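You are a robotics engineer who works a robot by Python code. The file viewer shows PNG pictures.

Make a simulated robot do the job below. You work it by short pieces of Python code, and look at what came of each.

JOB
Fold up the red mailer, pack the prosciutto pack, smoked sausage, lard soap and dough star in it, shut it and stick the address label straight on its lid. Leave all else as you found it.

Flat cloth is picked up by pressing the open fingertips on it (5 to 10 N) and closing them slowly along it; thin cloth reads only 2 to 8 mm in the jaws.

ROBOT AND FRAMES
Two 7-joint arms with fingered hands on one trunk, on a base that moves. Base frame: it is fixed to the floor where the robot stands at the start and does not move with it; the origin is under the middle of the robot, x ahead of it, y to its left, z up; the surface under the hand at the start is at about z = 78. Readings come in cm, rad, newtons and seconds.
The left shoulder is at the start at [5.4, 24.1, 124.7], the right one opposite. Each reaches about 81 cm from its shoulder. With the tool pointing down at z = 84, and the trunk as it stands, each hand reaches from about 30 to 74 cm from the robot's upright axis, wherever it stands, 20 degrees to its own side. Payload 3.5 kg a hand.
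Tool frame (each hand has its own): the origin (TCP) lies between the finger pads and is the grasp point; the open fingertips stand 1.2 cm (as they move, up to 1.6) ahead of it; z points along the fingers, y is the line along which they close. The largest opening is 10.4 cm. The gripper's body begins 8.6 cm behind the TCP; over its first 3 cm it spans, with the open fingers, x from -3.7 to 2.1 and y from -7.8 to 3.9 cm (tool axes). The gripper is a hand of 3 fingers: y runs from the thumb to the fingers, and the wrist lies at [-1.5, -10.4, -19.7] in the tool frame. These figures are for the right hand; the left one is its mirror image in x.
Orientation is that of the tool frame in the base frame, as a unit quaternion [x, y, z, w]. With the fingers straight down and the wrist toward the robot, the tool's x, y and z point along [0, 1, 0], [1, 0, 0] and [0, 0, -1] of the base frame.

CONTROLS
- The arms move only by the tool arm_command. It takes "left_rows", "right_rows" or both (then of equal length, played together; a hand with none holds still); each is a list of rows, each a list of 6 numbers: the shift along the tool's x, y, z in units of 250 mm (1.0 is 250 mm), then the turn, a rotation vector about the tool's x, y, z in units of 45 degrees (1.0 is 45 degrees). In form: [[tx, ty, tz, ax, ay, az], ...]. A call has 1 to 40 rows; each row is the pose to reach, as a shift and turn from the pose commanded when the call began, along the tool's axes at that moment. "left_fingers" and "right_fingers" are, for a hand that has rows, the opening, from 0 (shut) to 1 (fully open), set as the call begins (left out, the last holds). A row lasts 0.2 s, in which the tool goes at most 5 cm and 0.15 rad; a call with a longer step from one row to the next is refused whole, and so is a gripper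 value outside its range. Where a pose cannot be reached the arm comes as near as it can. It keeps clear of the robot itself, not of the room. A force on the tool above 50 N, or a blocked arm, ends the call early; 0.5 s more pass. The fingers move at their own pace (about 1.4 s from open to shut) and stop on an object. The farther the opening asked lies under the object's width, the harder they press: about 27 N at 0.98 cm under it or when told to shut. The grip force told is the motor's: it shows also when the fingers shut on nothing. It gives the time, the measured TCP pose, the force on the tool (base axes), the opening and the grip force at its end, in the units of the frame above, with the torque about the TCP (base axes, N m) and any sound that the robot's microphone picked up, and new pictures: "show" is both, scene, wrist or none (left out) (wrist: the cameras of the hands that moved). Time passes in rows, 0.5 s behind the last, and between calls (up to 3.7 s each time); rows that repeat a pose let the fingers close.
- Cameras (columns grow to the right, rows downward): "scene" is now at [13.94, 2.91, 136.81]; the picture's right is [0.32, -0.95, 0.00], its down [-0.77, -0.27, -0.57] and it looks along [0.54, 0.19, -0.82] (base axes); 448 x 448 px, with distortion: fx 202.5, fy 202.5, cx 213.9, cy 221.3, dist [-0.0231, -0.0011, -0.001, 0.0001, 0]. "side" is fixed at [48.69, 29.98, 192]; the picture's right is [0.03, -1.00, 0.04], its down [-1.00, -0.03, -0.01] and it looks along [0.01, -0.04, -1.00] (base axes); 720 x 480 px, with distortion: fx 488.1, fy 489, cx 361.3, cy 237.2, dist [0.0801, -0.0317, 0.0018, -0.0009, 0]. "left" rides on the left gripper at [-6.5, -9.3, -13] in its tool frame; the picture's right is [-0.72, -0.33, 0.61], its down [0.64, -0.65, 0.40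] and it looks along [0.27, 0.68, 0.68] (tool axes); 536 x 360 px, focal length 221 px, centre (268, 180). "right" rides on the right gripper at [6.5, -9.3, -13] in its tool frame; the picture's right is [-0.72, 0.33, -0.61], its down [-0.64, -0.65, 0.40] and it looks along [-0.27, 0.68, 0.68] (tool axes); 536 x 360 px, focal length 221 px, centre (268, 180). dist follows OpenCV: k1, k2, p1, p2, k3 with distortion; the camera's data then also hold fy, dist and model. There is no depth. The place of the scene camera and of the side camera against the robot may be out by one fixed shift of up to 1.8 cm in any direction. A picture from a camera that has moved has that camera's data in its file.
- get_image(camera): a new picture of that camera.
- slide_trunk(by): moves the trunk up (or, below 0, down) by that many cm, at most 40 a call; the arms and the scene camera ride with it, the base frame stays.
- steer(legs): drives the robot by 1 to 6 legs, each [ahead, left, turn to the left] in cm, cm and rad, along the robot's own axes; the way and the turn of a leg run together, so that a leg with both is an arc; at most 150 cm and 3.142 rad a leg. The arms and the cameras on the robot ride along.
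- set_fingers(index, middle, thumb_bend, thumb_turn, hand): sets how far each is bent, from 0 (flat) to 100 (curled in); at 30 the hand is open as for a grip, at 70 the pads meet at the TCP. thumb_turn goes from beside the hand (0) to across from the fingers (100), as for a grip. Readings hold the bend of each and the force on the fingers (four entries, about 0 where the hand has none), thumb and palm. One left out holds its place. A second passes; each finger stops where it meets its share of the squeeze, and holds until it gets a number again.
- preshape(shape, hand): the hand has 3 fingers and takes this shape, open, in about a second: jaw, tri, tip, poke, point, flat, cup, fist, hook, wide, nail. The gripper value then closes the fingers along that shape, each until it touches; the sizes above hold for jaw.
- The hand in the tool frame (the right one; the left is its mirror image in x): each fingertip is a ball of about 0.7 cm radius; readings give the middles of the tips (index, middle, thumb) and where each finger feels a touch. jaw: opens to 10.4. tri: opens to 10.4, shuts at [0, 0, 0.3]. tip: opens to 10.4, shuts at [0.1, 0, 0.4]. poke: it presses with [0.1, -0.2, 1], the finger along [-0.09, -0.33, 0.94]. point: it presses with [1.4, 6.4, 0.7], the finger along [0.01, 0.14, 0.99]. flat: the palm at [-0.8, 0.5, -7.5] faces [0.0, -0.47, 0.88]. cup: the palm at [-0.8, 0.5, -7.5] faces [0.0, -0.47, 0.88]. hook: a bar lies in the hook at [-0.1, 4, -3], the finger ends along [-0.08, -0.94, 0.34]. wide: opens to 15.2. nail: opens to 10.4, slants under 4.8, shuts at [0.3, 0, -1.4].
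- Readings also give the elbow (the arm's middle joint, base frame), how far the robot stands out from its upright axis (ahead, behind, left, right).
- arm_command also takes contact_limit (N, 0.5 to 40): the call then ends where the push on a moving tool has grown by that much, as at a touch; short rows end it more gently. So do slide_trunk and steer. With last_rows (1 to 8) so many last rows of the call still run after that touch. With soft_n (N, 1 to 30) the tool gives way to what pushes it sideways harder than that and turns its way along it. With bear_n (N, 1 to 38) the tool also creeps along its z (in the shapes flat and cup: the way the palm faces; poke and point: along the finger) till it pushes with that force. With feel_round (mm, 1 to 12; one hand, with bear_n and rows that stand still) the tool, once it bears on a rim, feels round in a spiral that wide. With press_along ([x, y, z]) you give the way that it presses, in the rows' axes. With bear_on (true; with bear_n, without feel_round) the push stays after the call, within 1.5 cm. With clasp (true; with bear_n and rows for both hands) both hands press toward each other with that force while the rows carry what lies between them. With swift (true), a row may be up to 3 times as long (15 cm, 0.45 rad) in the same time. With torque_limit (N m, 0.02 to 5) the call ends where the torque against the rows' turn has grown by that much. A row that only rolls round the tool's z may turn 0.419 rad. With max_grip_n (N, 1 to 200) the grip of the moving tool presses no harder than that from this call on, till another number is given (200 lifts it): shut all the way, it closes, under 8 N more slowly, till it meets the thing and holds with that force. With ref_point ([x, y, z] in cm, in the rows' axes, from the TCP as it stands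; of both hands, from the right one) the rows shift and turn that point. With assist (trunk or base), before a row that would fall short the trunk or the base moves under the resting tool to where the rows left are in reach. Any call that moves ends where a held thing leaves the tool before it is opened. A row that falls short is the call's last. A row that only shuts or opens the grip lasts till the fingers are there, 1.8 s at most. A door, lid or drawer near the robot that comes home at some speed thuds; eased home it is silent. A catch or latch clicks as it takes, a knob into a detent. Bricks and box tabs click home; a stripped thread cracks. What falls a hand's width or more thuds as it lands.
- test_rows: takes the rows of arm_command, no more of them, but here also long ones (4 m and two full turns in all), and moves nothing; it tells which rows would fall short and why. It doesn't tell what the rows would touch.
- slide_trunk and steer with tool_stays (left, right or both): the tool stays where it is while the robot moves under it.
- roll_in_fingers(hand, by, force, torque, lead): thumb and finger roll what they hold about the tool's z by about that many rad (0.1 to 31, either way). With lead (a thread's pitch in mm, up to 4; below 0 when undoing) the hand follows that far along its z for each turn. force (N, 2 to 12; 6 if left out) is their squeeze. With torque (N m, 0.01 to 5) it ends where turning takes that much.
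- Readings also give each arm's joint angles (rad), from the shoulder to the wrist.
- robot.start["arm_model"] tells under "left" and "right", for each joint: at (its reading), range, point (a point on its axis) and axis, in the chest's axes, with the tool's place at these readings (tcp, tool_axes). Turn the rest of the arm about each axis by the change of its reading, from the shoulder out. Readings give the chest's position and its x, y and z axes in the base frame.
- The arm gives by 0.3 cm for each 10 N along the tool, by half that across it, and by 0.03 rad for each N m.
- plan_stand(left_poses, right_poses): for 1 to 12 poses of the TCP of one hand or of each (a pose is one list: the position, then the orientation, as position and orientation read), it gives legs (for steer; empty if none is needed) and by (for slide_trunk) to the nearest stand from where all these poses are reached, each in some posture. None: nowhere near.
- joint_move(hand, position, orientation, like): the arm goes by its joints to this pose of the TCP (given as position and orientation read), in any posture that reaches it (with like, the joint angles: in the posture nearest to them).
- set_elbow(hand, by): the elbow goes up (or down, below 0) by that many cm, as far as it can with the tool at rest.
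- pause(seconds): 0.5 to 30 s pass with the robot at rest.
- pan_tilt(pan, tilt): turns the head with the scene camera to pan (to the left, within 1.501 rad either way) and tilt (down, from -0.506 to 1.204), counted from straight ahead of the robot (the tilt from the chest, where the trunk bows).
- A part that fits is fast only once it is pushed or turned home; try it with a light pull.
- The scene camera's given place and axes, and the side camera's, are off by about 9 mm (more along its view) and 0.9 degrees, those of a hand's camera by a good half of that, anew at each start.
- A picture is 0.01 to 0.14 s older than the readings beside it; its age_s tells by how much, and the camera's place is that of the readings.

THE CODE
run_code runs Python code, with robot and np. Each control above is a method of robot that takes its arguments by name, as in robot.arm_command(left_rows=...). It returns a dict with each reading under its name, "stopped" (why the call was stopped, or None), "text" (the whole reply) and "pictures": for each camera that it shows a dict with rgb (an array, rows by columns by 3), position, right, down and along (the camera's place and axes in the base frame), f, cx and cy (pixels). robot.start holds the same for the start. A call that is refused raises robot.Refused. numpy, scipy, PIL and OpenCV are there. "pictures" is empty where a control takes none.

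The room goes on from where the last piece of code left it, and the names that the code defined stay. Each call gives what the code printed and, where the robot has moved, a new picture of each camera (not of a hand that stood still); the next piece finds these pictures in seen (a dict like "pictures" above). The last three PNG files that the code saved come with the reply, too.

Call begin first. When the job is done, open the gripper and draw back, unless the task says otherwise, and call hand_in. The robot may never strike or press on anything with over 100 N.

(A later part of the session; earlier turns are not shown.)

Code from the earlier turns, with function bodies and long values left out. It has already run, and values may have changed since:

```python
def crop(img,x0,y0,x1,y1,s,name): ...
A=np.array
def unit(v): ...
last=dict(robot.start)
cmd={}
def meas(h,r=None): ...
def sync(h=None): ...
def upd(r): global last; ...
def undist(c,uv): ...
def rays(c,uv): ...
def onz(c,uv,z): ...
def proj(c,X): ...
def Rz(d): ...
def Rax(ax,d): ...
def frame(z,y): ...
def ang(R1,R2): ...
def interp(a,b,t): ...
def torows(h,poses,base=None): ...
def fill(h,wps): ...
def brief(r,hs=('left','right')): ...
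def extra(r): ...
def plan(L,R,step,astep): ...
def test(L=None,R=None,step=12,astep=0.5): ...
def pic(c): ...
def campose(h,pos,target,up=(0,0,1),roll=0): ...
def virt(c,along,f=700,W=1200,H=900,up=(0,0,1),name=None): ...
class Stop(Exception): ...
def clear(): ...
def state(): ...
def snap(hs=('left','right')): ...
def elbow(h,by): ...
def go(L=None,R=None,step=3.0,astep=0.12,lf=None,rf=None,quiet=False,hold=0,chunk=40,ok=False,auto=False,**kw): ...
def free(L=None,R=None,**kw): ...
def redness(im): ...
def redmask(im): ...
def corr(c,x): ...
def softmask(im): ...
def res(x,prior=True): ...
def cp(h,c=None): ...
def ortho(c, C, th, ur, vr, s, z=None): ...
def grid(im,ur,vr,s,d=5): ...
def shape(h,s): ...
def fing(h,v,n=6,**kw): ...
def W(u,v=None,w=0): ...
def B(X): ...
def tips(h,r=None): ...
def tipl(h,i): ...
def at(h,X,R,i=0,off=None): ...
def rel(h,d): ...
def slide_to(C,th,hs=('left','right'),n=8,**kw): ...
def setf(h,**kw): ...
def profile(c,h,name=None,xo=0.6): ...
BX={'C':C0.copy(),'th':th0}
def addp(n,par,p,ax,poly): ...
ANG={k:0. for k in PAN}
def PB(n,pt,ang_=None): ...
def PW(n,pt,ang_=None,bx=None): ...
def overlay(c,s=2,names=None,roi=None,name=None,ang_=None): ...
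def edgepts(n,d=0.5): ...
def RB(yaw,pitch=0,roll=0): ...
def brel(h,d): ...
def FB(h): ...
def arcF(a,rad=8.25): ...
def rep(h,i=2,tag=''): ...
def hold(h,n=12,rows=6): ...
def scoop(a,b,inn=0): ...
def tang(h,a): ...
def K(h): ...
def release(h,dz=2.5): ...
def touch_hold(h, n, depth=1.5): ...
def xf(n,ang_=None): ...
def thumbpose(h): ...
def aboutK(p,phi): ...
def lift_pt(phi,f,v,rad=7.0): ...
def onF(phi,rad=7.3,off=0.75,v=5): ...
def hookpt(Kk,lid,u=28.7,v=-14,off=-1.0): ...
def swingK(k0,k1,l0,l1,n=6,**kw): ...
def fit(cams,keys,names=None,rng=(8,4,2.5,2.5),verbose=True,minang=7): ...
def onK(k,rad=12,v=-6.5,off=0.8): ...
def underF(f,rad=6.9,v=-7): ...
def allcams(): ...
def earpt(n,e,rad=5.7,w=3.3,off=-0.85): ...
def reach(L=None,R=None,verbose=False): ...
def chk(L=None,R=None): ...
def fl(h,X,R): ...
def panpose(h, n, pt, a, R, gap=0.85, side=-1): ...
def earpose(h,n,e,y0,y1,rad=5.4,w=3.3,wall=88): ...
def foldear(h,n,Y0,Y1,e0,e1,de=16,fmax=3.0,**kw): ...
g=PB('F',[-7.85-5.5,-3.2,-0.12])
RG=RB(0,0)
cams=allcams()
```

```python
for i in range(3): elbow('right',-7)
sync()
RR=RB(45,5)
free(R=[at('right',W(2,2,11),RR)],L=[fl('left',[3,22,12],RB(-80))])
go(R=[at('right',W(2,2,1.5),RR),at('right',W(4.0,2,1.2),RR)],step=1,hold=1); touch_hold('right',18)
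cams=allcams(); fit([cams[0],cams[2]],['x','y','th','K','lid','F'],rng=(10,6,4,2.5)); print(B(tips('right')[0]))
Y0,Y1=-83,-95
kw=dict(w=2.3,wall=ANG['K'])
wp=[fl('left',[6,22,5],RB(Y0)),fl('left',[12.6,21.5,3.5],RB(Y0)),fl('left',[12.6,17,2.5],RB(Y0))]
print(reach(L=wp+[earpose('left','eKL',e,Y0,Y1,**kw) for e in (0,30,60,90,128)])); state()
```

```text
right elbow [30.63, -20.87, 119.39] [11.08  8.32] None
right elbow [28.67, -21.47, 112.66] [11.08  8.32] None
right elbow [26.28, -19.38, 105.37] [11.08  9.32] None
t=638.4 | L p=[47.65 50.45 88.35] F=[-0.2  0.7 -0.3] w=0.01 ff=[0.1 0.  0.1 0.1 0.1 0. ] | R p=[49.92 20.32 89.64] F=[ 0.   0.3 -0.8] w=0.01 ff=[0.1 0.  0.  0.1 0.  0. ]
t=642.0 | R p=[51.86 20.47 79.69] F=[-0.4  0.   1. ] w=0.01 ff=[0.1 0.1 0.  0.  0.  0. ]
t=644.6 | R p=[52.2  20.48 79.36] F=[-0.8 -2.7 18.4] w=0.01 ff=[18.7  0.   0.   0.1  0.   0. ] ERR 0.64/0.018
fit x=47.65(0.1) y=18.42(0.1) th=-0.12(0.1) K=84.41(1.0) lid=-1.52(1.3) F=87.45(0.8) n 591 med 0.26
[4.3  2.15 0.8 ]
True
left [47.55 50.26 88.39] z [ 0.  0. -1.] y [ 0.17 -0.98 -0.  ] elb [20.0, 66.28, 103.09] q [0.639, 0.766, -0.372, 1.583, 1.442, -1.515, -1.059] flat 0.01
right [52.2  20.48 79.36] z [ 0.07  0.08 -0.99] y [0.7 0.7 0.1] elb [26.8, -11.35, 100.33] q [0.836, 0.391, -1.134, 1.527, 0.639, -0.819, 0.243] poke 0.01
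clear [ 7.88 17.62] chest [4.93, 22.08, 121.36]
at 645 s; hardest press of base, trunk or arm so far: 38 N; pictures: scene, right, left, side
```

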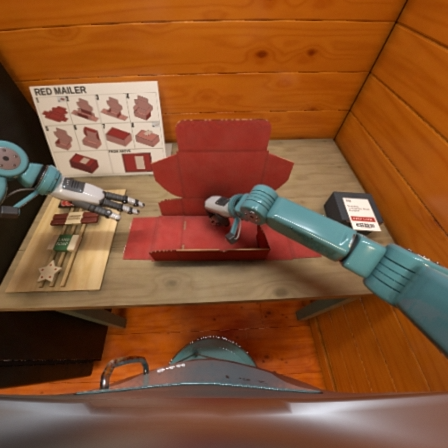

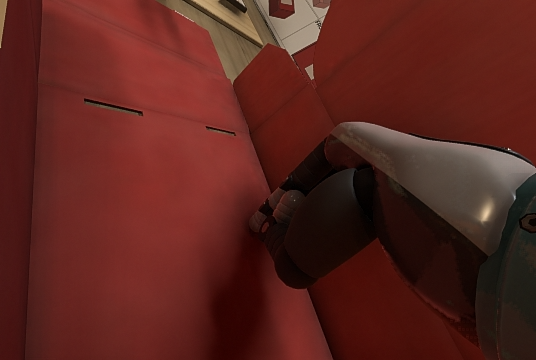

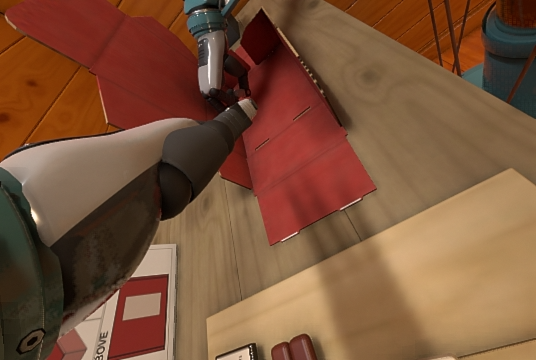

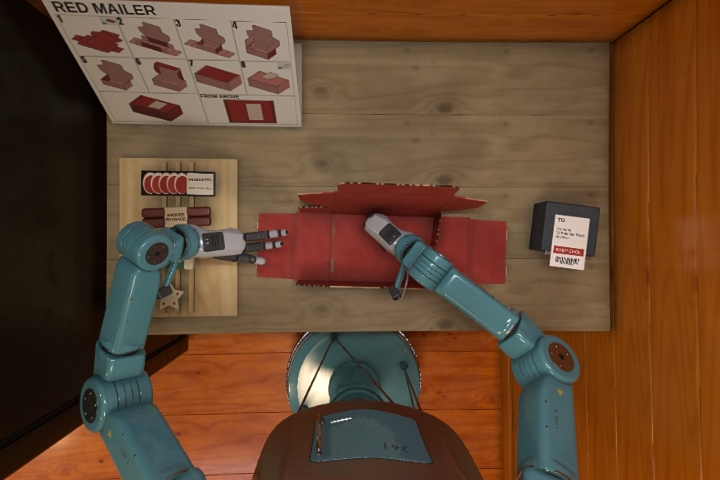

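```python
free(L=wp[:2],step=2)
go(L=wp[2:],step=1,hold=1); rep('left',1)
assert max(last['left_finger forces'])<1
okk=foldear('left','eKL',Y0,Y1,-6,127,**kw)
if okk:
    upd(robot.pause(seconds=4)); rep('left',1)
    free(L=[fl('left',[2.6,15,2.8],RB(-92)),fl('left',[0,22,5],RB(-85))],step=1.5)
    Y0,Y1=-70,-98
    wp=[fl('left',[-10.8,21.5,4],RB(Y0)),fl('left',[-10.8,17.5,2.5],RB(Y0))]
    print(reach(L=wp+[earpose('left','eFL',e,Y0,Y1,w=2.3,wall=87) for e in (0,30,60,90,126)]))
```

```text
t=649.4 | L p=[57.85 50.23 80.01] F=[-1.1 -0.6 -0.3] w=0.01 ff=[0.1 0.1 0.  0.  0.  0. ]
t=651.2 | L p=[57.75 45.74 78.75] F=[ 0.5 -0.1 -0.9] w=0.01 ff=[0.1 0.  0.  0.  0.  0. ]
 [12.39 16.87  2.27] F [-0.04  0.11  0.02] other [-0.36 -1.58 15.48] None [0.1, 0.0, 0.0, 0.0, 0.0, 0.0]
10 [0.6, 0.1] 0.0 | 26 [1.2, 0.0] 0.0 | 42 [1.1, 0.0] 0.0 | 58 [0.7, 0.1] 0.0 | 74 [0.1, 1.3] 0.1 | 90 [0.0, 1.2] 0.0 | 106 [0.0, 1.0] 0.0 | 122 [0.0, 1.0] 0.0 | 127 [0.0, 0.9] 0.1 | 
 [3.51 9.58 2.78] F [-0.26  0.65  0.11] other [ 0.47  1.93 17.67] [None, [1.46, 11.52, -1.79], None] [0.0, 0.6, 0.0, 0.1, 0.0, 0.0]
t=674.9 | L p=[45.75 50.78 81.63] F=[-1.1  0.6 -0.1] w=0.00 ff=[0.  0.1 0.  0.1 0.  0. ]
True
at 675 s; hardest press of base, trunk or arm so far: 38 N; pictures: scene, right, left, side
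```

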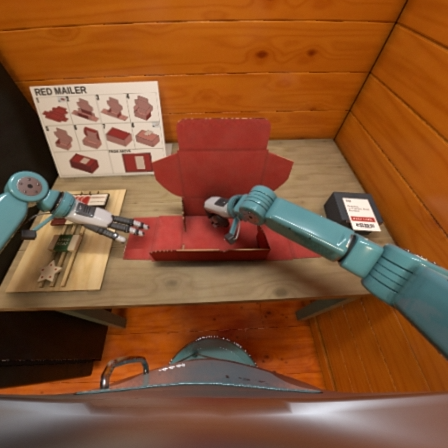

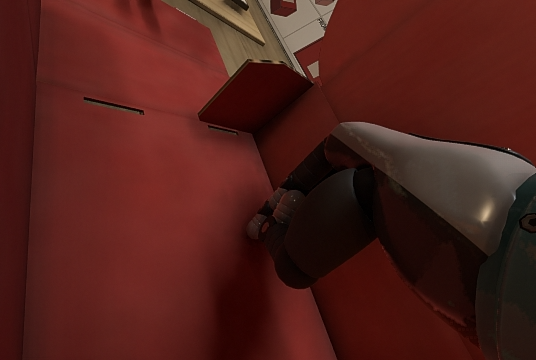

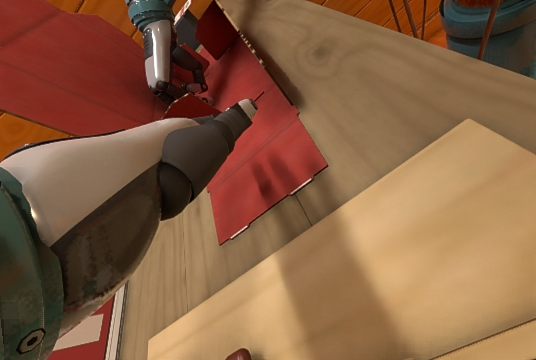

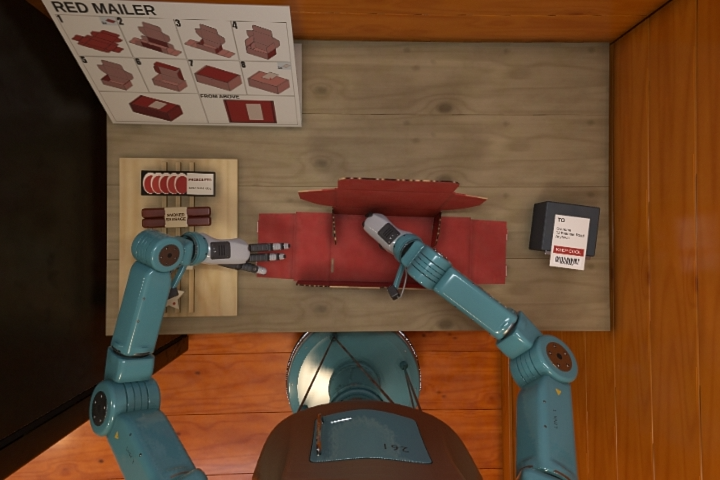

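```python
free(L=[fl('left',[-5,23,4.5],RB(-78)),wp[0]],step=2)
go(L=wp[1:],step=1,hold=1); rep('left',1)
assert max(last['left_finger forces'])<1
okk=foldear('left','eFL',Y0,Y1,-10,126,w=2.0,wall=87,de=14,fmax=2.6)
if okk:
    upd(robot.pause(seconds=4)); rep('left',1)
    free(L=[fl('left',[-2,15,2.8],RB(-92)),fl('left',[-2,21,9],RB(-80))],step=1.5)
    ANG['eFL']=ANG['eKL']=96
    cams=allcams(); fit([cams[0],cams[2]],['x','y','th','K','lid','F'],rng=(10,6,4,2.5))
    overlay(cams[0],5,roi=(245,160,520,310),name='a.png'); overlay(cams[1],2,name='b.png')
```

```text
left elbow [7.41, 66.03, 98.44] [ 7.88 17.92] None
t=678.8 | L p=[32.16 49.48 80.47] F=[ 0.  -0.5  0.3] w=0.00 ff=[0.  0.  0.1 0.  0.  0. ]
t=680.2 | L p=[32.25 45.51 78.98] F=[ 0.  -0.5  0.5] w=0.00 ff=[0.  0.  0.  0.  0.1 0.1]
 [-10.88  17.42   2.61] F [-0.26  0.65  0.11] other [ 0.47  1.93 17.67] None [0.0, 0.0, 0.0, 0.0, 0.1, 0.1]
4 [0.0, 0.5] 0.0 | 18 [0.0, 1.0] 0.1 | 32 [0.0, 1.3] 0.1 | 46 [0.0, 0.8] 0.1 | 60 [0.0, 0.9] 0.0 | 74 [0.0, 0.6] 0.0 | 88 [0.0, 0.8] 0.1 | 102 [0.1, 0.7] 0.0 | 116 [0.1, 0.8] 0.0 | 126 [1.4, 0.1] 0.1 | 
 [-2.1   8.78  2.17] F [0.47 0.85 0.12] other [-1.07  0.69 18.42] [None, [0.69, 11.24, -1.7], None] [0.2, 0.5, 0.0, 0.0, 0.1, 0.0]
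t=703.7 | L p=[42.73 49.47 85.67] F=[ 0.1  0.8 -0.8] w=0.00 ff=[0.  0.  0.1 0.  0.  0. ] ERR 0.36/0.006
fit x=47.57(0.1) y=18.37(0.1) th=-0.19(0.1) K=81.87(0.9) lid=-0.39(1.2) F=82.95(0.9) n 648 med 0.26
at 704 s; hardest press of base, trunk or arm so far: 38 N; pictures: scene, left, side, a.png, b.png
```

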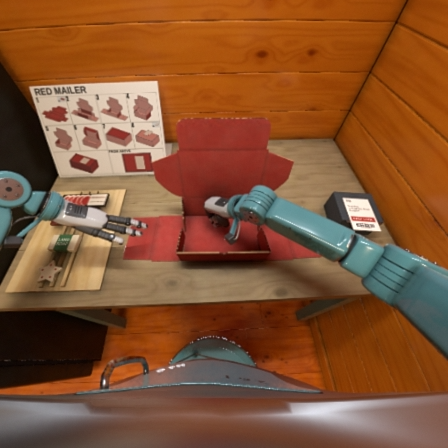

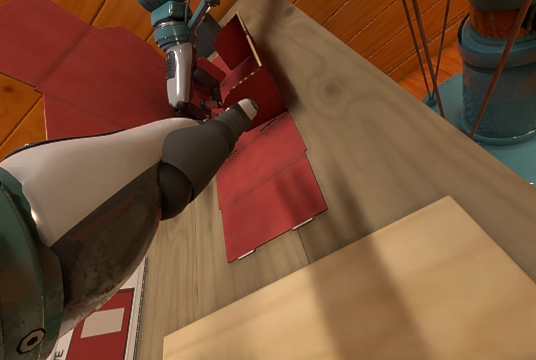

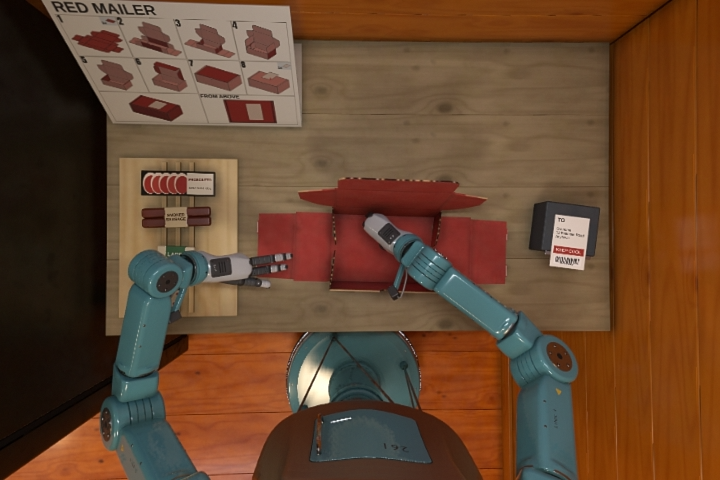

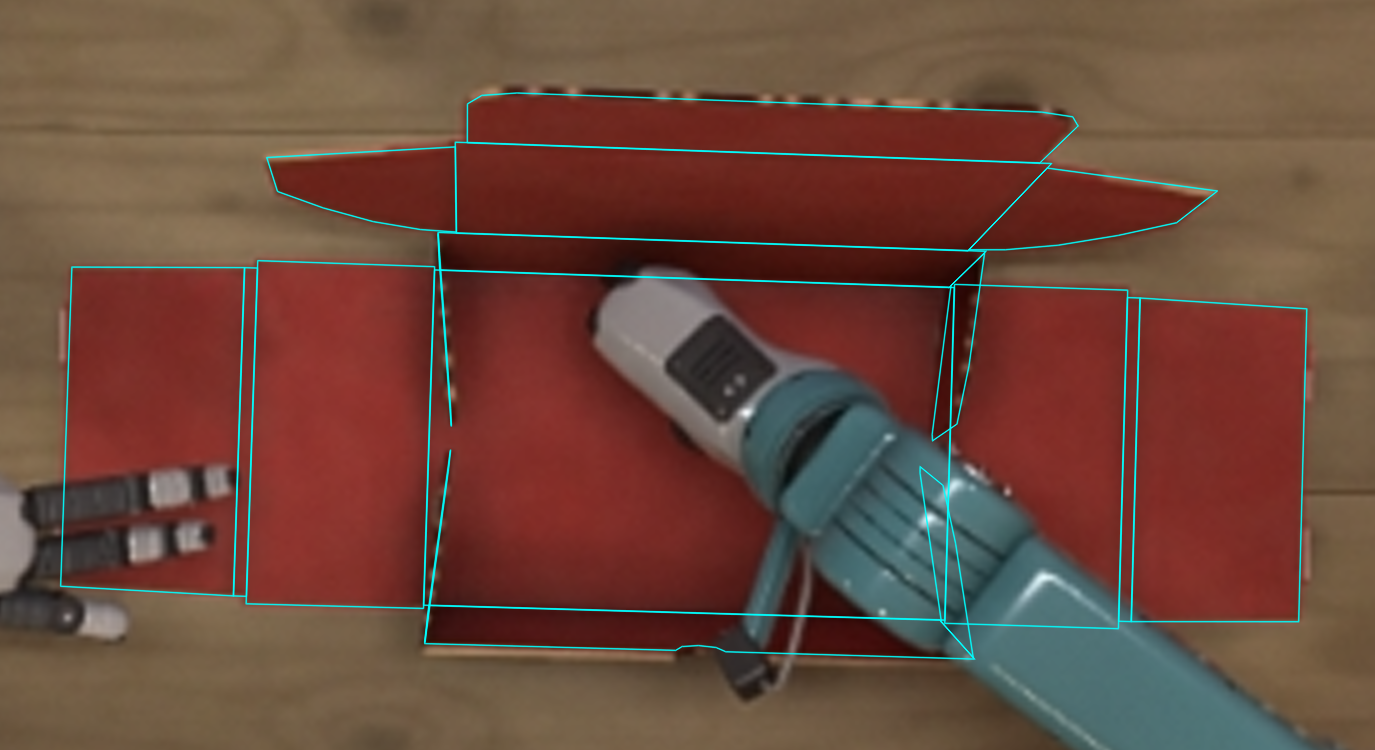

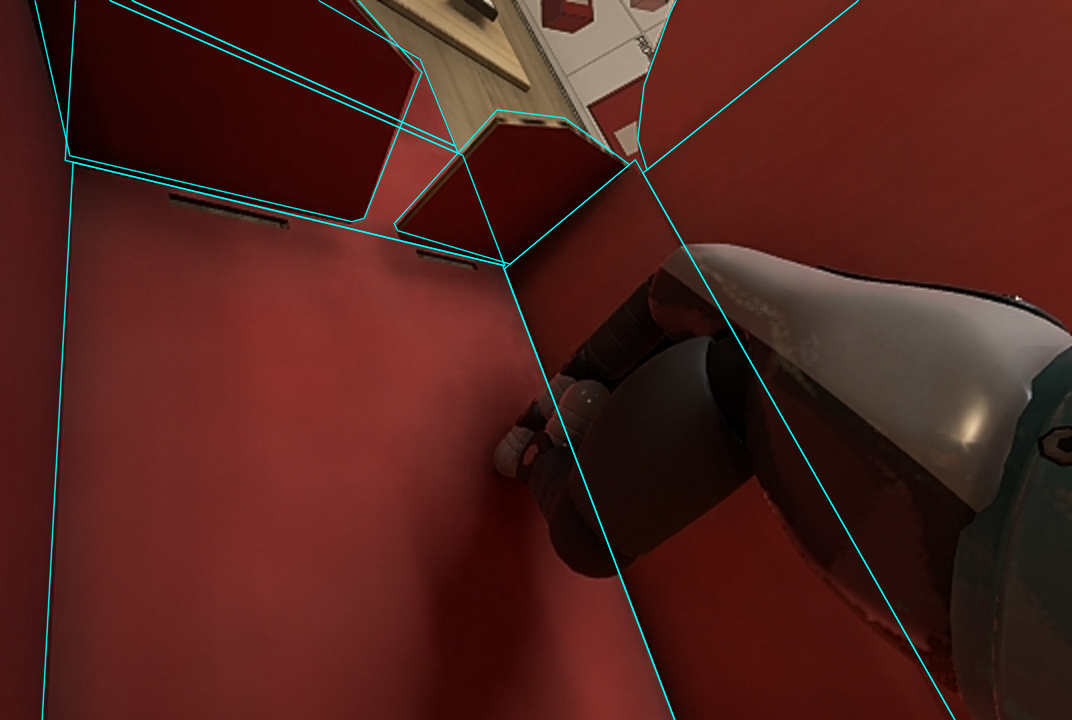

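```python
ANG['eFR']=99; ANG['eKR']=96
release('right',2.5)
RR=RB(38,3)
free(R=[at('right',W(0,-4,3),RR)],L=[fl('left',[0.5,30.9,5],RB(-85))])
go(L=[fl('left',[0.5,30.9,0.9],RB(-85))],step=1)
r=go(L=[fl('left',[0.5,30.9,-0.2],RB(-85))],step=0.1,contact_limit=2); print(B(tips('left')),last['left_finger forces'])
go(L=[brel('left',[0,-3.3,0.03])],step=0.3,hold=1); rep('left',1)
go(L=[brel('left',[0,1,0.5]),brel('left',[0,1,9])],step=1.5,quiet=True)
BX['C'][1]-=2
cams=allcams(); fit([cams[0],cams[2]],['x','y','th','K','lid','F'],rng=(12,6,4,2.5))
```

```text
t=705.2 | R p=[51.98 20.43 80.24] F=[0.2 0.1 0.3] w=0.01 ff=[0.  0.1 0.  0.  0.  0.1] ERR 1.64/0.013
t=707.4 | L p=[46.26 59.78 81.55] F=[ 0.7 -0.3 -0.4] w=0.00 ff=[0.1 0.1 0.1 0.1 0.  0. ] | R p=[47.81 14.22 81.74] F=[0.5 0.  0.6] w=0.01 ff=[0.1 0.  0.  0.  0.  0. ]
t=708.9 | L p=[46.12 59.64 77.44] F=[0.3 0.2 0.8] w=0.00 ff=[0.  0.  0.  0.  0.  0.1]
t=711.6 STOP:stopped in row 11 (left hand): the force on the tool changed by as much as was asked; the commanded pose now lies on the row's line, as far along as the tool got | L p=[46.07 59.72 76.59] F=[-0.8  0.2  1. ] w=0.00 ff=[0.1 1.2 0.  0.1 0.  0. ] ERR 0.42/0.004
   > stopped in row 11 (left hand): the force on the tool changed by as much as was asked; the commanded pose now lies on the row's line, as far along as the tool got
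[[-1.96 31.92  0.39]
 [ 0.38 30.87  0.29]
 [-5.15 35.35  2.91]] [0.1, 1.2, 0.0, 0.1, 0.0, 0.0]
t=714.9 | L p=[46.07 56.36 76.62] F=[ 0.9 -0.6  0.9] w=0.00 ff=[0.  1.  0.  0.  0.1 0. ]
 [ 0.4  27.56  0.22] F [0.47 0.85 0.12] other [-1.07  0.69 18.42] [None, [1.06, 10.77, -1.36], None] [0.0, 1.0, 0.0, 0.0, 0.1, 0.0]
fit x=47.77(0.1) y=16.31(0.1) th=0.56(0.1) K=82.49(0.9) lid=0.12(1.2) F=83.02(0.9) n 682 med 0.28
at 717 s; hardest press of base, trunk or arm so far: 38 N; pictures: scene, right, left, side
```

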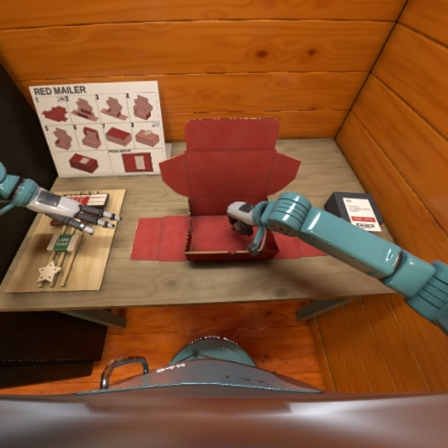

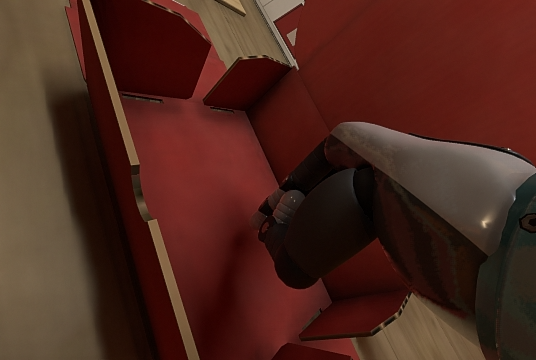

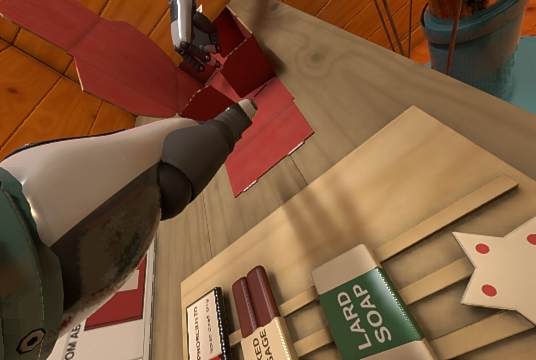

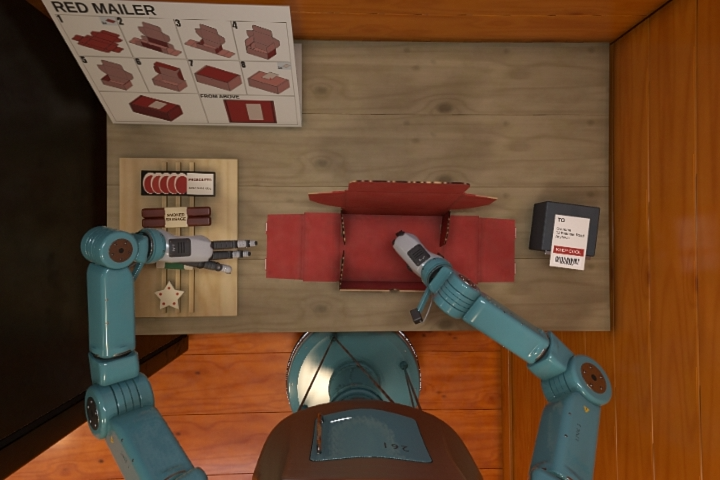

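```python
go(R=[at('right',W(0,-6,2.5),RR),at('right',W(0,-6,1.15),RR)],step=1,hold=1,quiet=True); touch_hold('right',20)
free(L=[(W(0,31,9),RB(-95,0))])
thumbpose('left')
R_=RB(-112,4)
free(L=[at('left',W(0.3,30.4,4),R_,2)]); state()
cams=allcams(); fit([cams[0],cams[2]],['x','y','th'],rng=(6,4,2.5))
go(L=[at('left',W(0.3,30.3,0.9),R_,2)],step=1,quiet=True)
go(L=[at('left',W(0.3,30.3,0.45),R_,2)],step=0.1,hold=2,quiet=True); rep('left')
for i in range(6):
    if FB('left')[2]>1.5: break
    go(L=[rel('left',[0,0,-0.08])],hold=2,quiet=True); rep('left')
for i in range(9):
    r=go(L=[brel('left',[0,-0.2,0])],step=0.1,hold=2,quiet=True); rep('left',2,i)
    if FB('left')[1]>4.5: break
```

```text
t=721.3 | R p=[48.06 10.23 79.21] F=[-1.8 -2.4 23. ] w=0.01 ff=[22.5  0.1  0.   0.   0.1  0. ] ERR 0.59/0.015
t=723.9 | L p=[47.49 47.09 87.11] F=[0.3 0.2 0. ] w=0.00 ff=[0.1 0.1 0.  0.  0.1 0. ] ERR 0.31/0.006
left nail bend [30.0, 90.0, 33.0, 89.0] tips [[0.0, 5.78, 0.16], [0.9, -0.29, -4.15], [-0.95, -5.1, 0.38]] w 9.89
left 0.4 bend [64.0, 93.0, 42.0, 100.0] tips [[-0.16, 2.8, -1.43], [0.83, -0.47, -4.74], [-0.17, -2.91, -1.42]] w 4.16 g 0.0 F [0.3, -0.5, -0.4] ff [0.0, 0.0, 0.1, 0.1, 0.0, 0.0]
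[[-0.61, -0.45, -5.87], [0.83, -0.47, -4.74], [-0.17, -2.91, -1.42]] [100.0, 93.0, 42.0, 100.0]
t=733.4 | L p=[46.88 43.94 80.99] F=[ 0.3  0.  -0.2] w=3.38 ff=[0.  0.  0.1 0.1 0.1 0.1]
left [46.88 43.94 80.99] z [-0.02 -0.06 -1.  ] y [-0.37 -0.93  0.06] elb [25.03, 58.6, 100.06] q [0.742, 0.466, -0.469, 1.204, 1.342, -1.73, -1.644] fingers 3.38
right [47.77 10.35 79.35] z [ 0.06  0.04 -1.  ] y [0.79 0.61 0.07] elb [21.67, -19.43, 100.84] q [0.679, 0.689, -1.037, 1.829, 0.585, -0.871, 0.363] poke 0.01
clear [15.77  9.33] chest [4.84, 22.18, 121.44]
fit x=48.64(0.0) y=16.74(0.1) th=0.59(0.1) n 519 med 0.37
 [ 0.35 30.32  0.36] F [-0.12  1.02  1.21] other [ 1.19  0.85 18.63] [None, None, [0.18, -3.12, -0.67]] [0.0, 0.1, 0.0, 0.0, 1.9, 0.0]
 [ 0.41 30.23  0.43] F [-0.89  0.32  3.15] other [ 2.53  1.34 18.15] [None, None, [0.17, -3.14, -0.72]] [0.0, 0.0, 0.0, 0.1, 3.7, 0.1]
0 [ 0.46 30.1   0.4 ] F [-0.89  1.25  4.45] other [ 2.21  1.66 20.05] [None, None, [0.28, -3.07, -0.72]] [0.0, 0.0, 0.0, 0.1, 4.4, 0.1]
1 [ 0.59 29.84  0.41] F [-0.04  1.46  4.29] other [ 2.85  2.24 19.77] [None, None, [0.21, -3.07, -0.79]] [0.0, 0.0, 0.0, 0.1, 4.2, 0.0]
2 [ 0.59 29.69  0.46] F [0.04 2.03 4.45] other [ 3.34  2.98 20.16] [None, None, [0.19, -3.01, -0.75]] [0.1, 0.1, 0.1, 0.1, 4.5, 0.0]
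3 [ 0.48 29.66  0.45] F [0.64 4.14 4.91] other [ 3.87  1.03 20.07] [None, None, [0.19, -2.84, -0.75]] [0.0, 0.0, 0.0, 0.0, 6.7, 0.0]
4 [ 0.37 29.69  0.46] F [0.84 5.87 4.73] other [ 2.96  0.74 20.29] [None, None, [0.12, -2.68, -0.68]] [0.0, 0.1, 0.1, 0.0, 9.0, 0.0]
at 743 s; hardest press of base, trunk or arm so far: 38 N; pictures: scene, right, left, side
```

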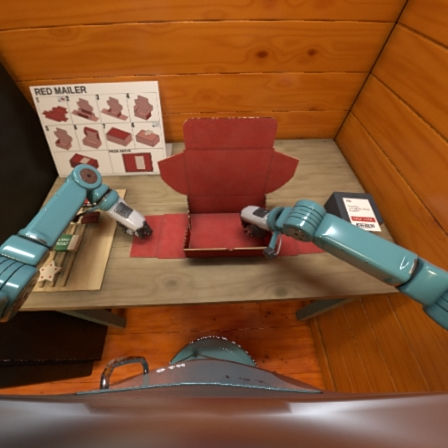

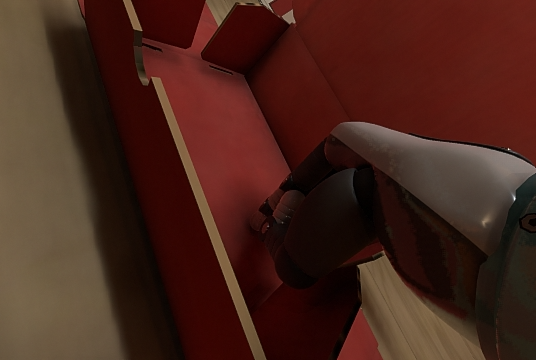

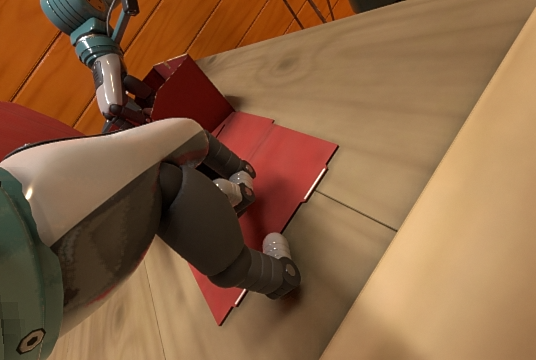

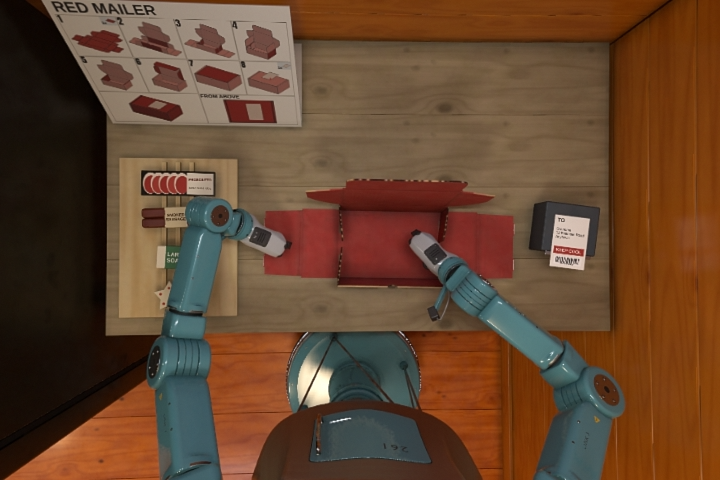

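```python
fit([cp('side'),cp('scene')],['x','y','th'],names=['SL','SR','IL','IR'],rng=(6,4,2.5))
def edgeS(sd,s,p,rad=29.1,off=0,u=0):
    a=dict(ANG); a['S'+sd]=s; a['P'+sd]=p/2; a['I'+sd]=p/2
    return PB('I'+sd,[u,(1 if sd=='L' else -1)*rad,off],a)
p0=cmd['left'][0].copy(); Rl=cmd['left'][1].copy(); E0=W(0.3,29.1,-0.1)
def scoopS(sd,s,p,b,inn=0,yaw=0):
    sg=1 if sd=='L' else -1
    Q=Rz(yaw)@Rax(Rz(BX['th'])@A([1,0,0]),-sg*b)
    d=edgeS(sd,s,p)-edgeS(sd,0,0); t=np.radians(s+p)
    d=d+inn*A([0,-sg*np.cos(t),-np.sin(t)])
    return (E0+Rz(BX['th'])@d+Q@(p0-E0),Q@Rl)
for s,b in ((0.8,2),(1.6,8),(2.4,14),(3.2,19),(4.5,23),(6.5,25),(9,25),(13,25)):
    r=go(L=[scoopS('L',s,s,b)],step=0.3,astep=0.03,hold=2,quiet=True); rep('left',2,s)
    if last['left_finger forces'][4]<0.15: break
```

```text
fit x=48.65(0.1) y=16.75(0.1) th=0.57(0.1) n 239 med 0.25
0.8 [ 0.33 29.63  0.56] F [ 0.97  5.35 -0.12] other [ 3.24  1.09 20.74] [None, None, [0.14, -2.53, -0.58]] [0.0, 0.0, 0.0, 0.0, 5.1, 0.1]
1.6 [ 0.35 29.7   0.67] F [ 0.25  5.08 -0.43] other [ 4.3   0.99 19.52] [None, None, [0.09, -2.5, -0.58]] [0.1, 0.1, 0.0, 0.0, 4.8, 0.1]
2.4 [ 0.34 29.86  1.17] F [0.21 5.92 0.23] other [ 0.7  -1.07 21.05] [None, None, [0.13, -2.47, -0.53]] [0.1, 0.1, 0.0, 0.0, 6.0, 0.1]
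3.2 [ 0.32 29.66  1.26] F [0.55 6.95 0.17] other [-2.25 -2.69 20.65] [None, None, [0.07, -2.45, -0.57]] [0.0, 0.0, 0.1, 0.1, 7.8, 0.0]
4.5 [ 0.32 29.8   2.13] F [0.72 6.28 0.19] other [-2.98 -2.53 20.81] [None, None, [0.1, -2.5, -0.77]] [0.1, 0.0, 0.0, 0.0, 5.5, 0.0]
6.5 [ 0.31 29.47  2.97] F [ 0.46  2.66 -0.24] other [-2.76 -2.24 20.69] [None, None, [0.08, -2.41, -0.88]] [0.1, 0.2, 0.0, 0.0, 4.1, 0.0]
9 [ 0.22 29.06  4.09] F [-0.82  2.71  0.58] other [-2.77 -2.36 20.26] [None, None, [0.15, -2.44, -0.89]] [0.0, 0.0, 0.0, 0.0, 5.1, 0.1]
13 [ 0.34 28.39  5.83] F [-0.36  2.37  0.52] other [-2.07 -2.02 20.65] [None, None, [0.12, -2.47, -0.91]] [0.0, 0.0, 0.0, 0.0, 3.6, 0.0]
at 754 s; hardest press of base, trunk or arm so far: 38 N; pictures: scene, left, side
```

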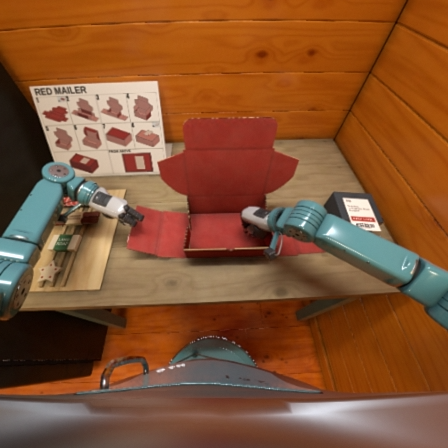

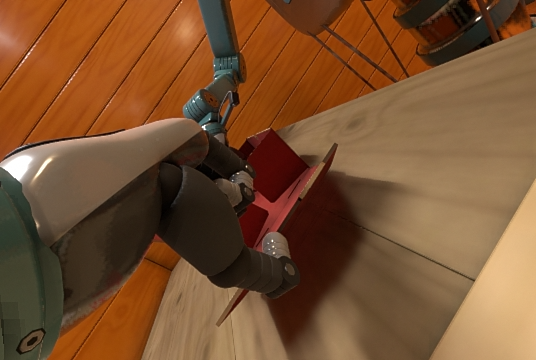

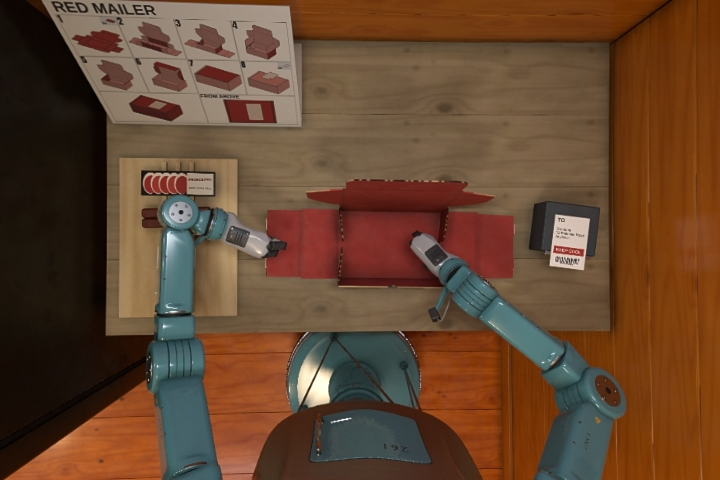

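```python
for s,p,b in ((18,18,23),(24,22,20),(31,24,15),(38,25,10),(46,25,5),(54,25,0)):
    r=go(L=[scoopS('L',s,p,b,yaw=(s-13)*0.4)],step=0.4,astep=0.03,hold=2,quiet=True); rep('left',2,s)
    if last['left_finger forces'][4]<0.15: break
ANG['SL']=s; ANG['PL']=ANG['IL']=p/2
cams=allcams(); overlay(cams[2],4,roi=(100,130,300,290),name='a.png');
```

```text
18 [ 0.29 27.31  7.82] F [-0.08  1.23 -0.25] other [-2.73 -1.83 21.02] [None, None, [0.15, -2.39, -0.87]] [0.0, 0.0, 0.0, 0.0, 1.7, 0.1]
24 [ 0.48 25.95  9.71] F [ 0.07  1.07 -0.44] other [-2.17 -1.71 19.97] [None, None, [0.2, -2.37, -0.93]] [0.0, 0.0, 0.0, 0.0, 2.0, 0.0]
31 [ 0.37 24.56 11.4 ] F [0.14 0.99 0.07] other [-2.26 -1.59 20.34] [None, None, [0.12, -2.36, -0.97]] [0.1, 0.0, 0.0, 0.0, 1.7, 0.0]
38 [ 0.57 22.86 12.92] F [-0.2   1.09  0.17] other [-1.42 -1.71 20.49] [None, None, [0.14, -2.3, -0.92]] [0.0, 0.1, 0.1, 0.1, 1.4, 0.1]
46 [ 0.35 21.01 14.4 ] F [-0.16  0.83  0.03] other [-2.02 -1.78 20.36] [None, None, [0.22, -2.26, -0.86]] [0.0, 0.1, 0.1, 0.0, 1.1, 0.0]
54 [ 0.44 18.93 15.36] F [-0.14  0.89 -0.15] other [-2.33 -1.67 20.26] [None, None, [0.2, -2.24, -0.72]] [0.0, 0.1, 0.0, 0.0, 0.9, 0.0]
at 765 s; hardest press of base, trunk or arm so far: 38 N; pictures: scene, left, side, a.png
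```

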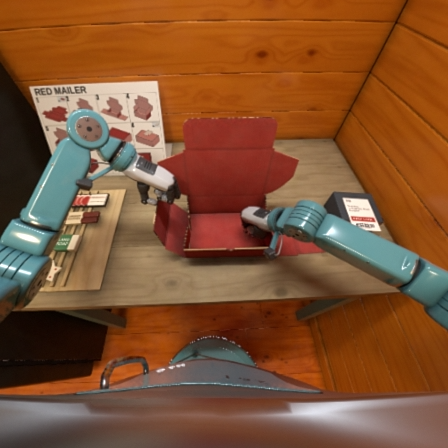

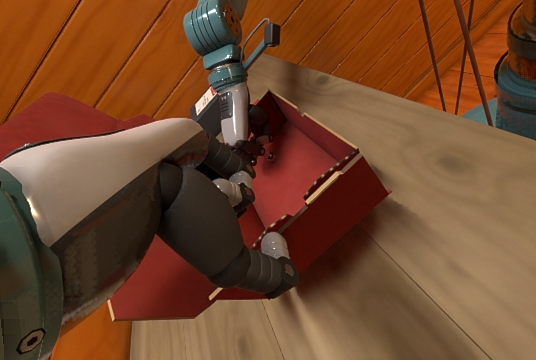

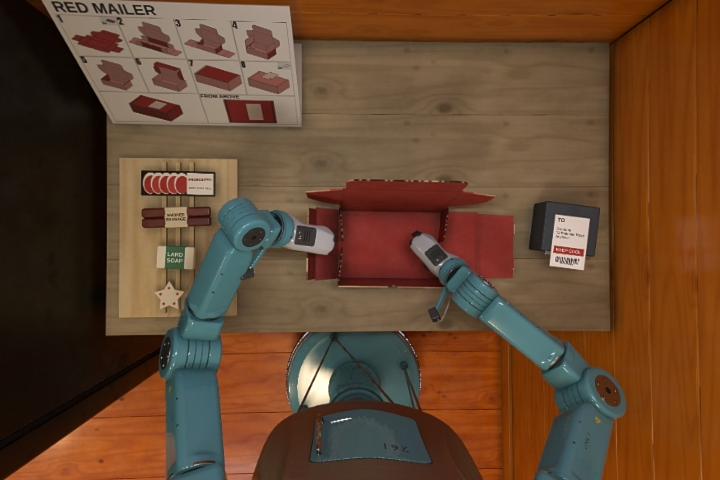

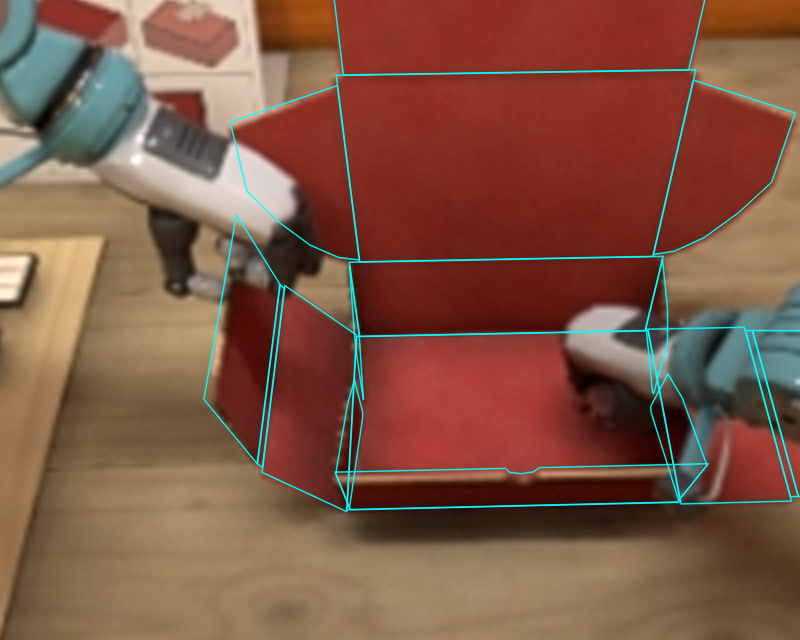

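```python
def thumbS(sd,s,p,pitch=4,rad=27.9):
    sg=1 if sd=='L' else -1; h='left' if sd=='L' else 'right'
    return at(h,W(edgeS(sd,s,p,rad=rad,off=-1.0,u=0.3)),RB(-sg*90,pitch),2)
for s,p in ((57,27),(66,26),(75,26),(83,26),(90,28),(90,45),(90,62),(90,80)):
    r=go(L=[thumbS('L',s,p)],step=0.6,astep=0.05,hold=2,quiet=True); rep('left',2,(s,p))
    if not 0.15<last['left_finger forces'][4]<5: break
ANG['SL']=s; ANG['PL']=ANG['IL']=p/2
cams=allcams(); overlay(cams[2],4,roi=(100,130,300,290),name='a.png'); overlay(cams[1],2,name='b.png');
```

```text
(57, 27) [ 0.24 18.62 14.02] F [0.25 0.86 0.41] other [-2.25 -1.87 20.13] [None, None, [-0.03, -2.24, -1.55]] [0.0, 0.0, 0.1, 0.0, 0.8, 0.1]
(66, 26) [ 0.44 16.5  14.67] F [ 0.4   0.77 -0.11] other [-2.2  -1.51 20.5 ] [None, None, [-0.05, -2.17, -1.43]] [0.0, 0.0, 0.1, 0.0, 0.8, 0.1]
(75, 26) [ 0.35 13.94 15.06] F [0.63 1.06 0.24] other [-2.01 -1.33 20.57] [None, None, [0.03, -2.21, -1.2]] [0.0, 0.0, 0.0, 0.0, 0.7, 0.1]
(83, 26) [ 0.38 11.75 15.37] F [0.21 0.48 0.26] other [-1.72 -2.26 20.32] [None, None, [0.36, -2.32, -0.72]] [0.0, 0.0, 0.1, 0.1, 0.7, 0.1]
(90, 28) [ 0.35  9.7  15.01] F [ 0.41  0.99 -0.01] other [-2.16 -1.86 20.2 ] [None, None, [0.19, -2.32, -0.77]] [0.0, 0.0, 0.0, 0.0, 1.1, 0.1]
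(90, 45) [ 0.38  7.85 14.12] F [0.19 1.87 0.95] other [-1.83 -1.63 20.31] [None, None, [0.18, -2.35, -0.68]] [0.0, 0.0, 0.1, 0.1, 1.7, 0.1]
(90, 62) [ 0.43  6.38 12.53] F [0.49 1.05 0.92] other [-1.77 -1.57 20.68] [None, None, [0.25, -2.23, -0.68]] [0.1, 0.0, 0.0, 0.0, 1.4, 0.0]
(90, 80) [ 0.34  5.22 10.67] F [0.13 0.91 1.7 ] other [-1.43 -1.59 20.5 ] [None, None, [0.29, -2.32, -0.69]] [0.1, 0.0, 0.0, 0.1, 1.4, 0.0]
at 776 s; hardest press of base, trunk or arm so far: 38 N; pictures: scene, left, side, a.png, b.png
```

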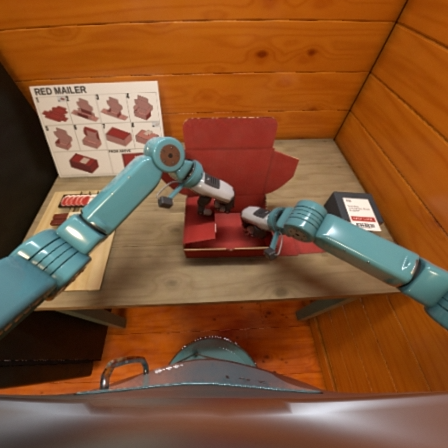

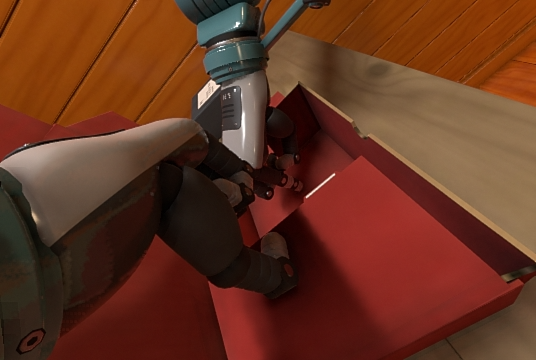

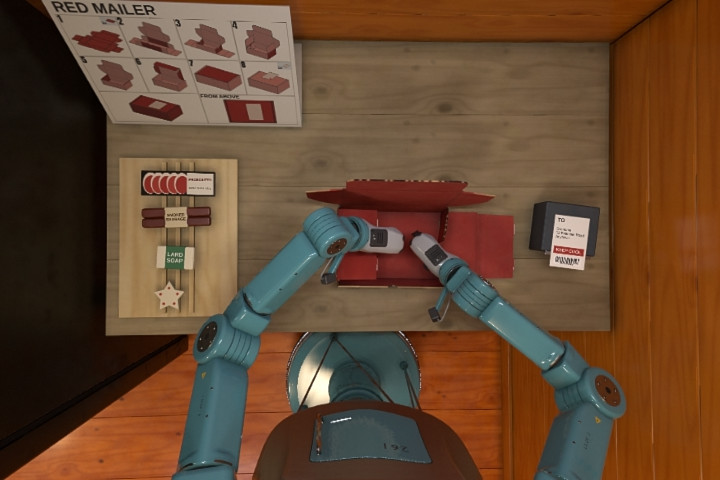

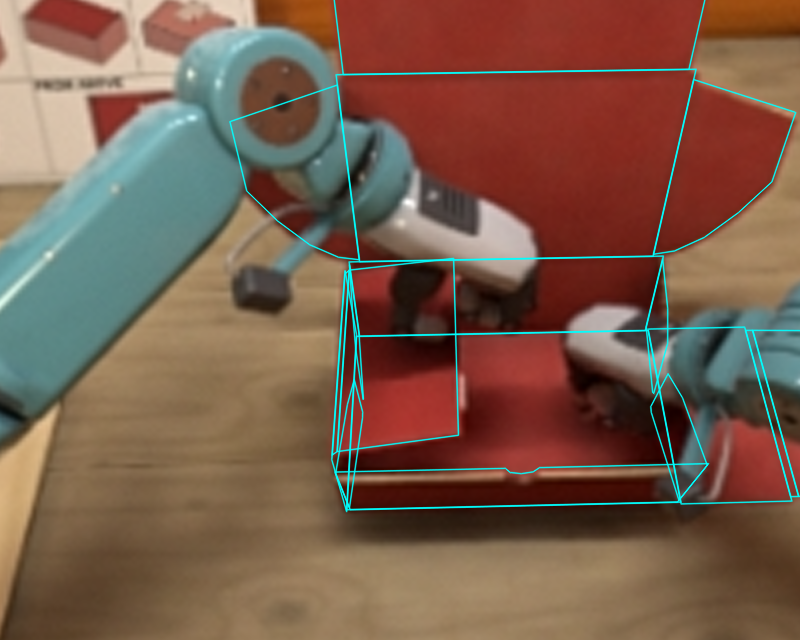

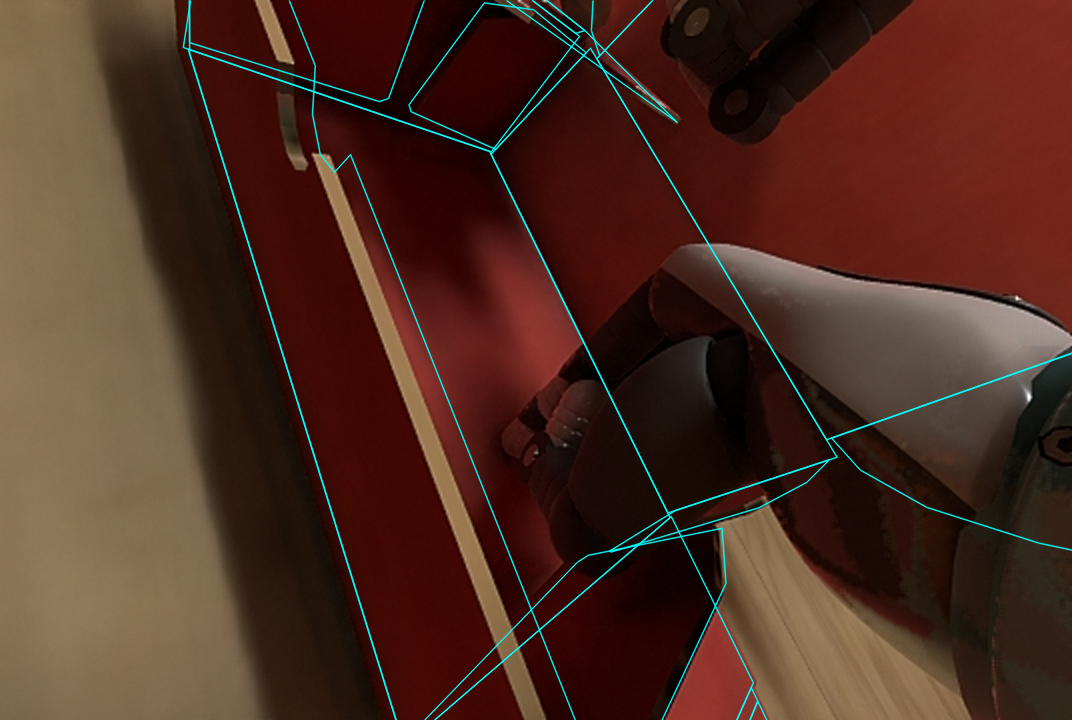

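```python
for s,p,pt,rad in ((90,92,2,27.2),(90,104,-3,26.9),(90,115,-8,26.9),(90,123,-10,27.0)):
    r=go(L=[thumbS('L',s,p,pt,rad)],step=0.5,astep=0.05,hold=2,quiet=True); rep('left',2,(s,p))
    if not 0.15<last['left_finger forces'][4]<5 or max(last['left_finger forces'][:2])>0.5: break
c1=cp('scene'); crop(c1['rgb'],140,160,300,280,6,'b.png')
upd(robot.pause(seconds=5)); rep('left',2)
go(L=[brel('left',[0,0,3]),brel('left',[0,2,9])],step=0.7,quiet=True)
free(L=[(W(-3,20,19),RB(-70,0))])
shape('left','jaw'); upd(robot.pause(seconds=1))
ANG['SL']=75; ANG['PL']=60; ANG['IL']=20
cams=allcams(); fit(cams,['SL','PL'],names=['SL','IL'],rng=(14,10,6,4,2.5))
overlay(cams[2],4,roi=(100,130,300,290),name='a.png'); overlay(cams[3],2,name='c.png');
```

```text
(90, 92) [0.5  5.5  9.15] F [-0.06 -0.81  1.65] other [-1.65 -1.65 20.48] [None, None, [0.22, -2.63, -0.72]] [0.0, 0.0, 0.0, 0.0, 1.6, 0.0]
(90, 104) [0.42 5.8  8.01] F [-0.03 -1.31  2.71] other [-1.82 -1.22 20.16] [None, None, [0.32, -3.03, -0.78]] [0.1, 0.0, 0.0, 0.0, 3.1, 0.0]
(90, 115) [0.38 6.1  6.77] F [-0.18 -0.92  2.75] other [-1.28 -1.4  19.69] [None, None, [0.08, -5.2, -1.3]] [0.0, 0.0, 0.0, 0.0, 2.8, 0.0]
(90, 123) [0.26 6.34 6.24] F [ 0.4  -0.64  4.26] other [-1.59 -1.25 20.19] [None, None, [0.11, -5.39, -1.3]] [0.0, 0.0, 0.0, 0.0, 4.0, 0.0]
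 [0.35 6.36 6.19] F [-0.05 -0.63  3.68] other [-1.51 -1.46 20.07] [None, None, [0.07, -5.33, -1.3]] [0.0, 0.0, 0.0, 0.0, 3.0, 0.0]
t=790.8 | L p=[45.57 36.68 97.35] F=[0.1 0.  0.3] w=3.42 ff=[0.  0.  0.  0.1 0.  0. ]
left jaw bend [35.0, 36.0, 36.0, 99.0] tips [[-0.62, 5.24, 0.41], [1.11, 5.12, 0.39], [-0.1, -5.82, 0.2]] w 9.02
fit SL=66.88(0.6) PL=33.11(11.3) n 173 med 0.26
at 794 s; hardest press of base, trunk or arm so far: 38 N; pictures: scene, left, side, b.png, a.png, c.png
```

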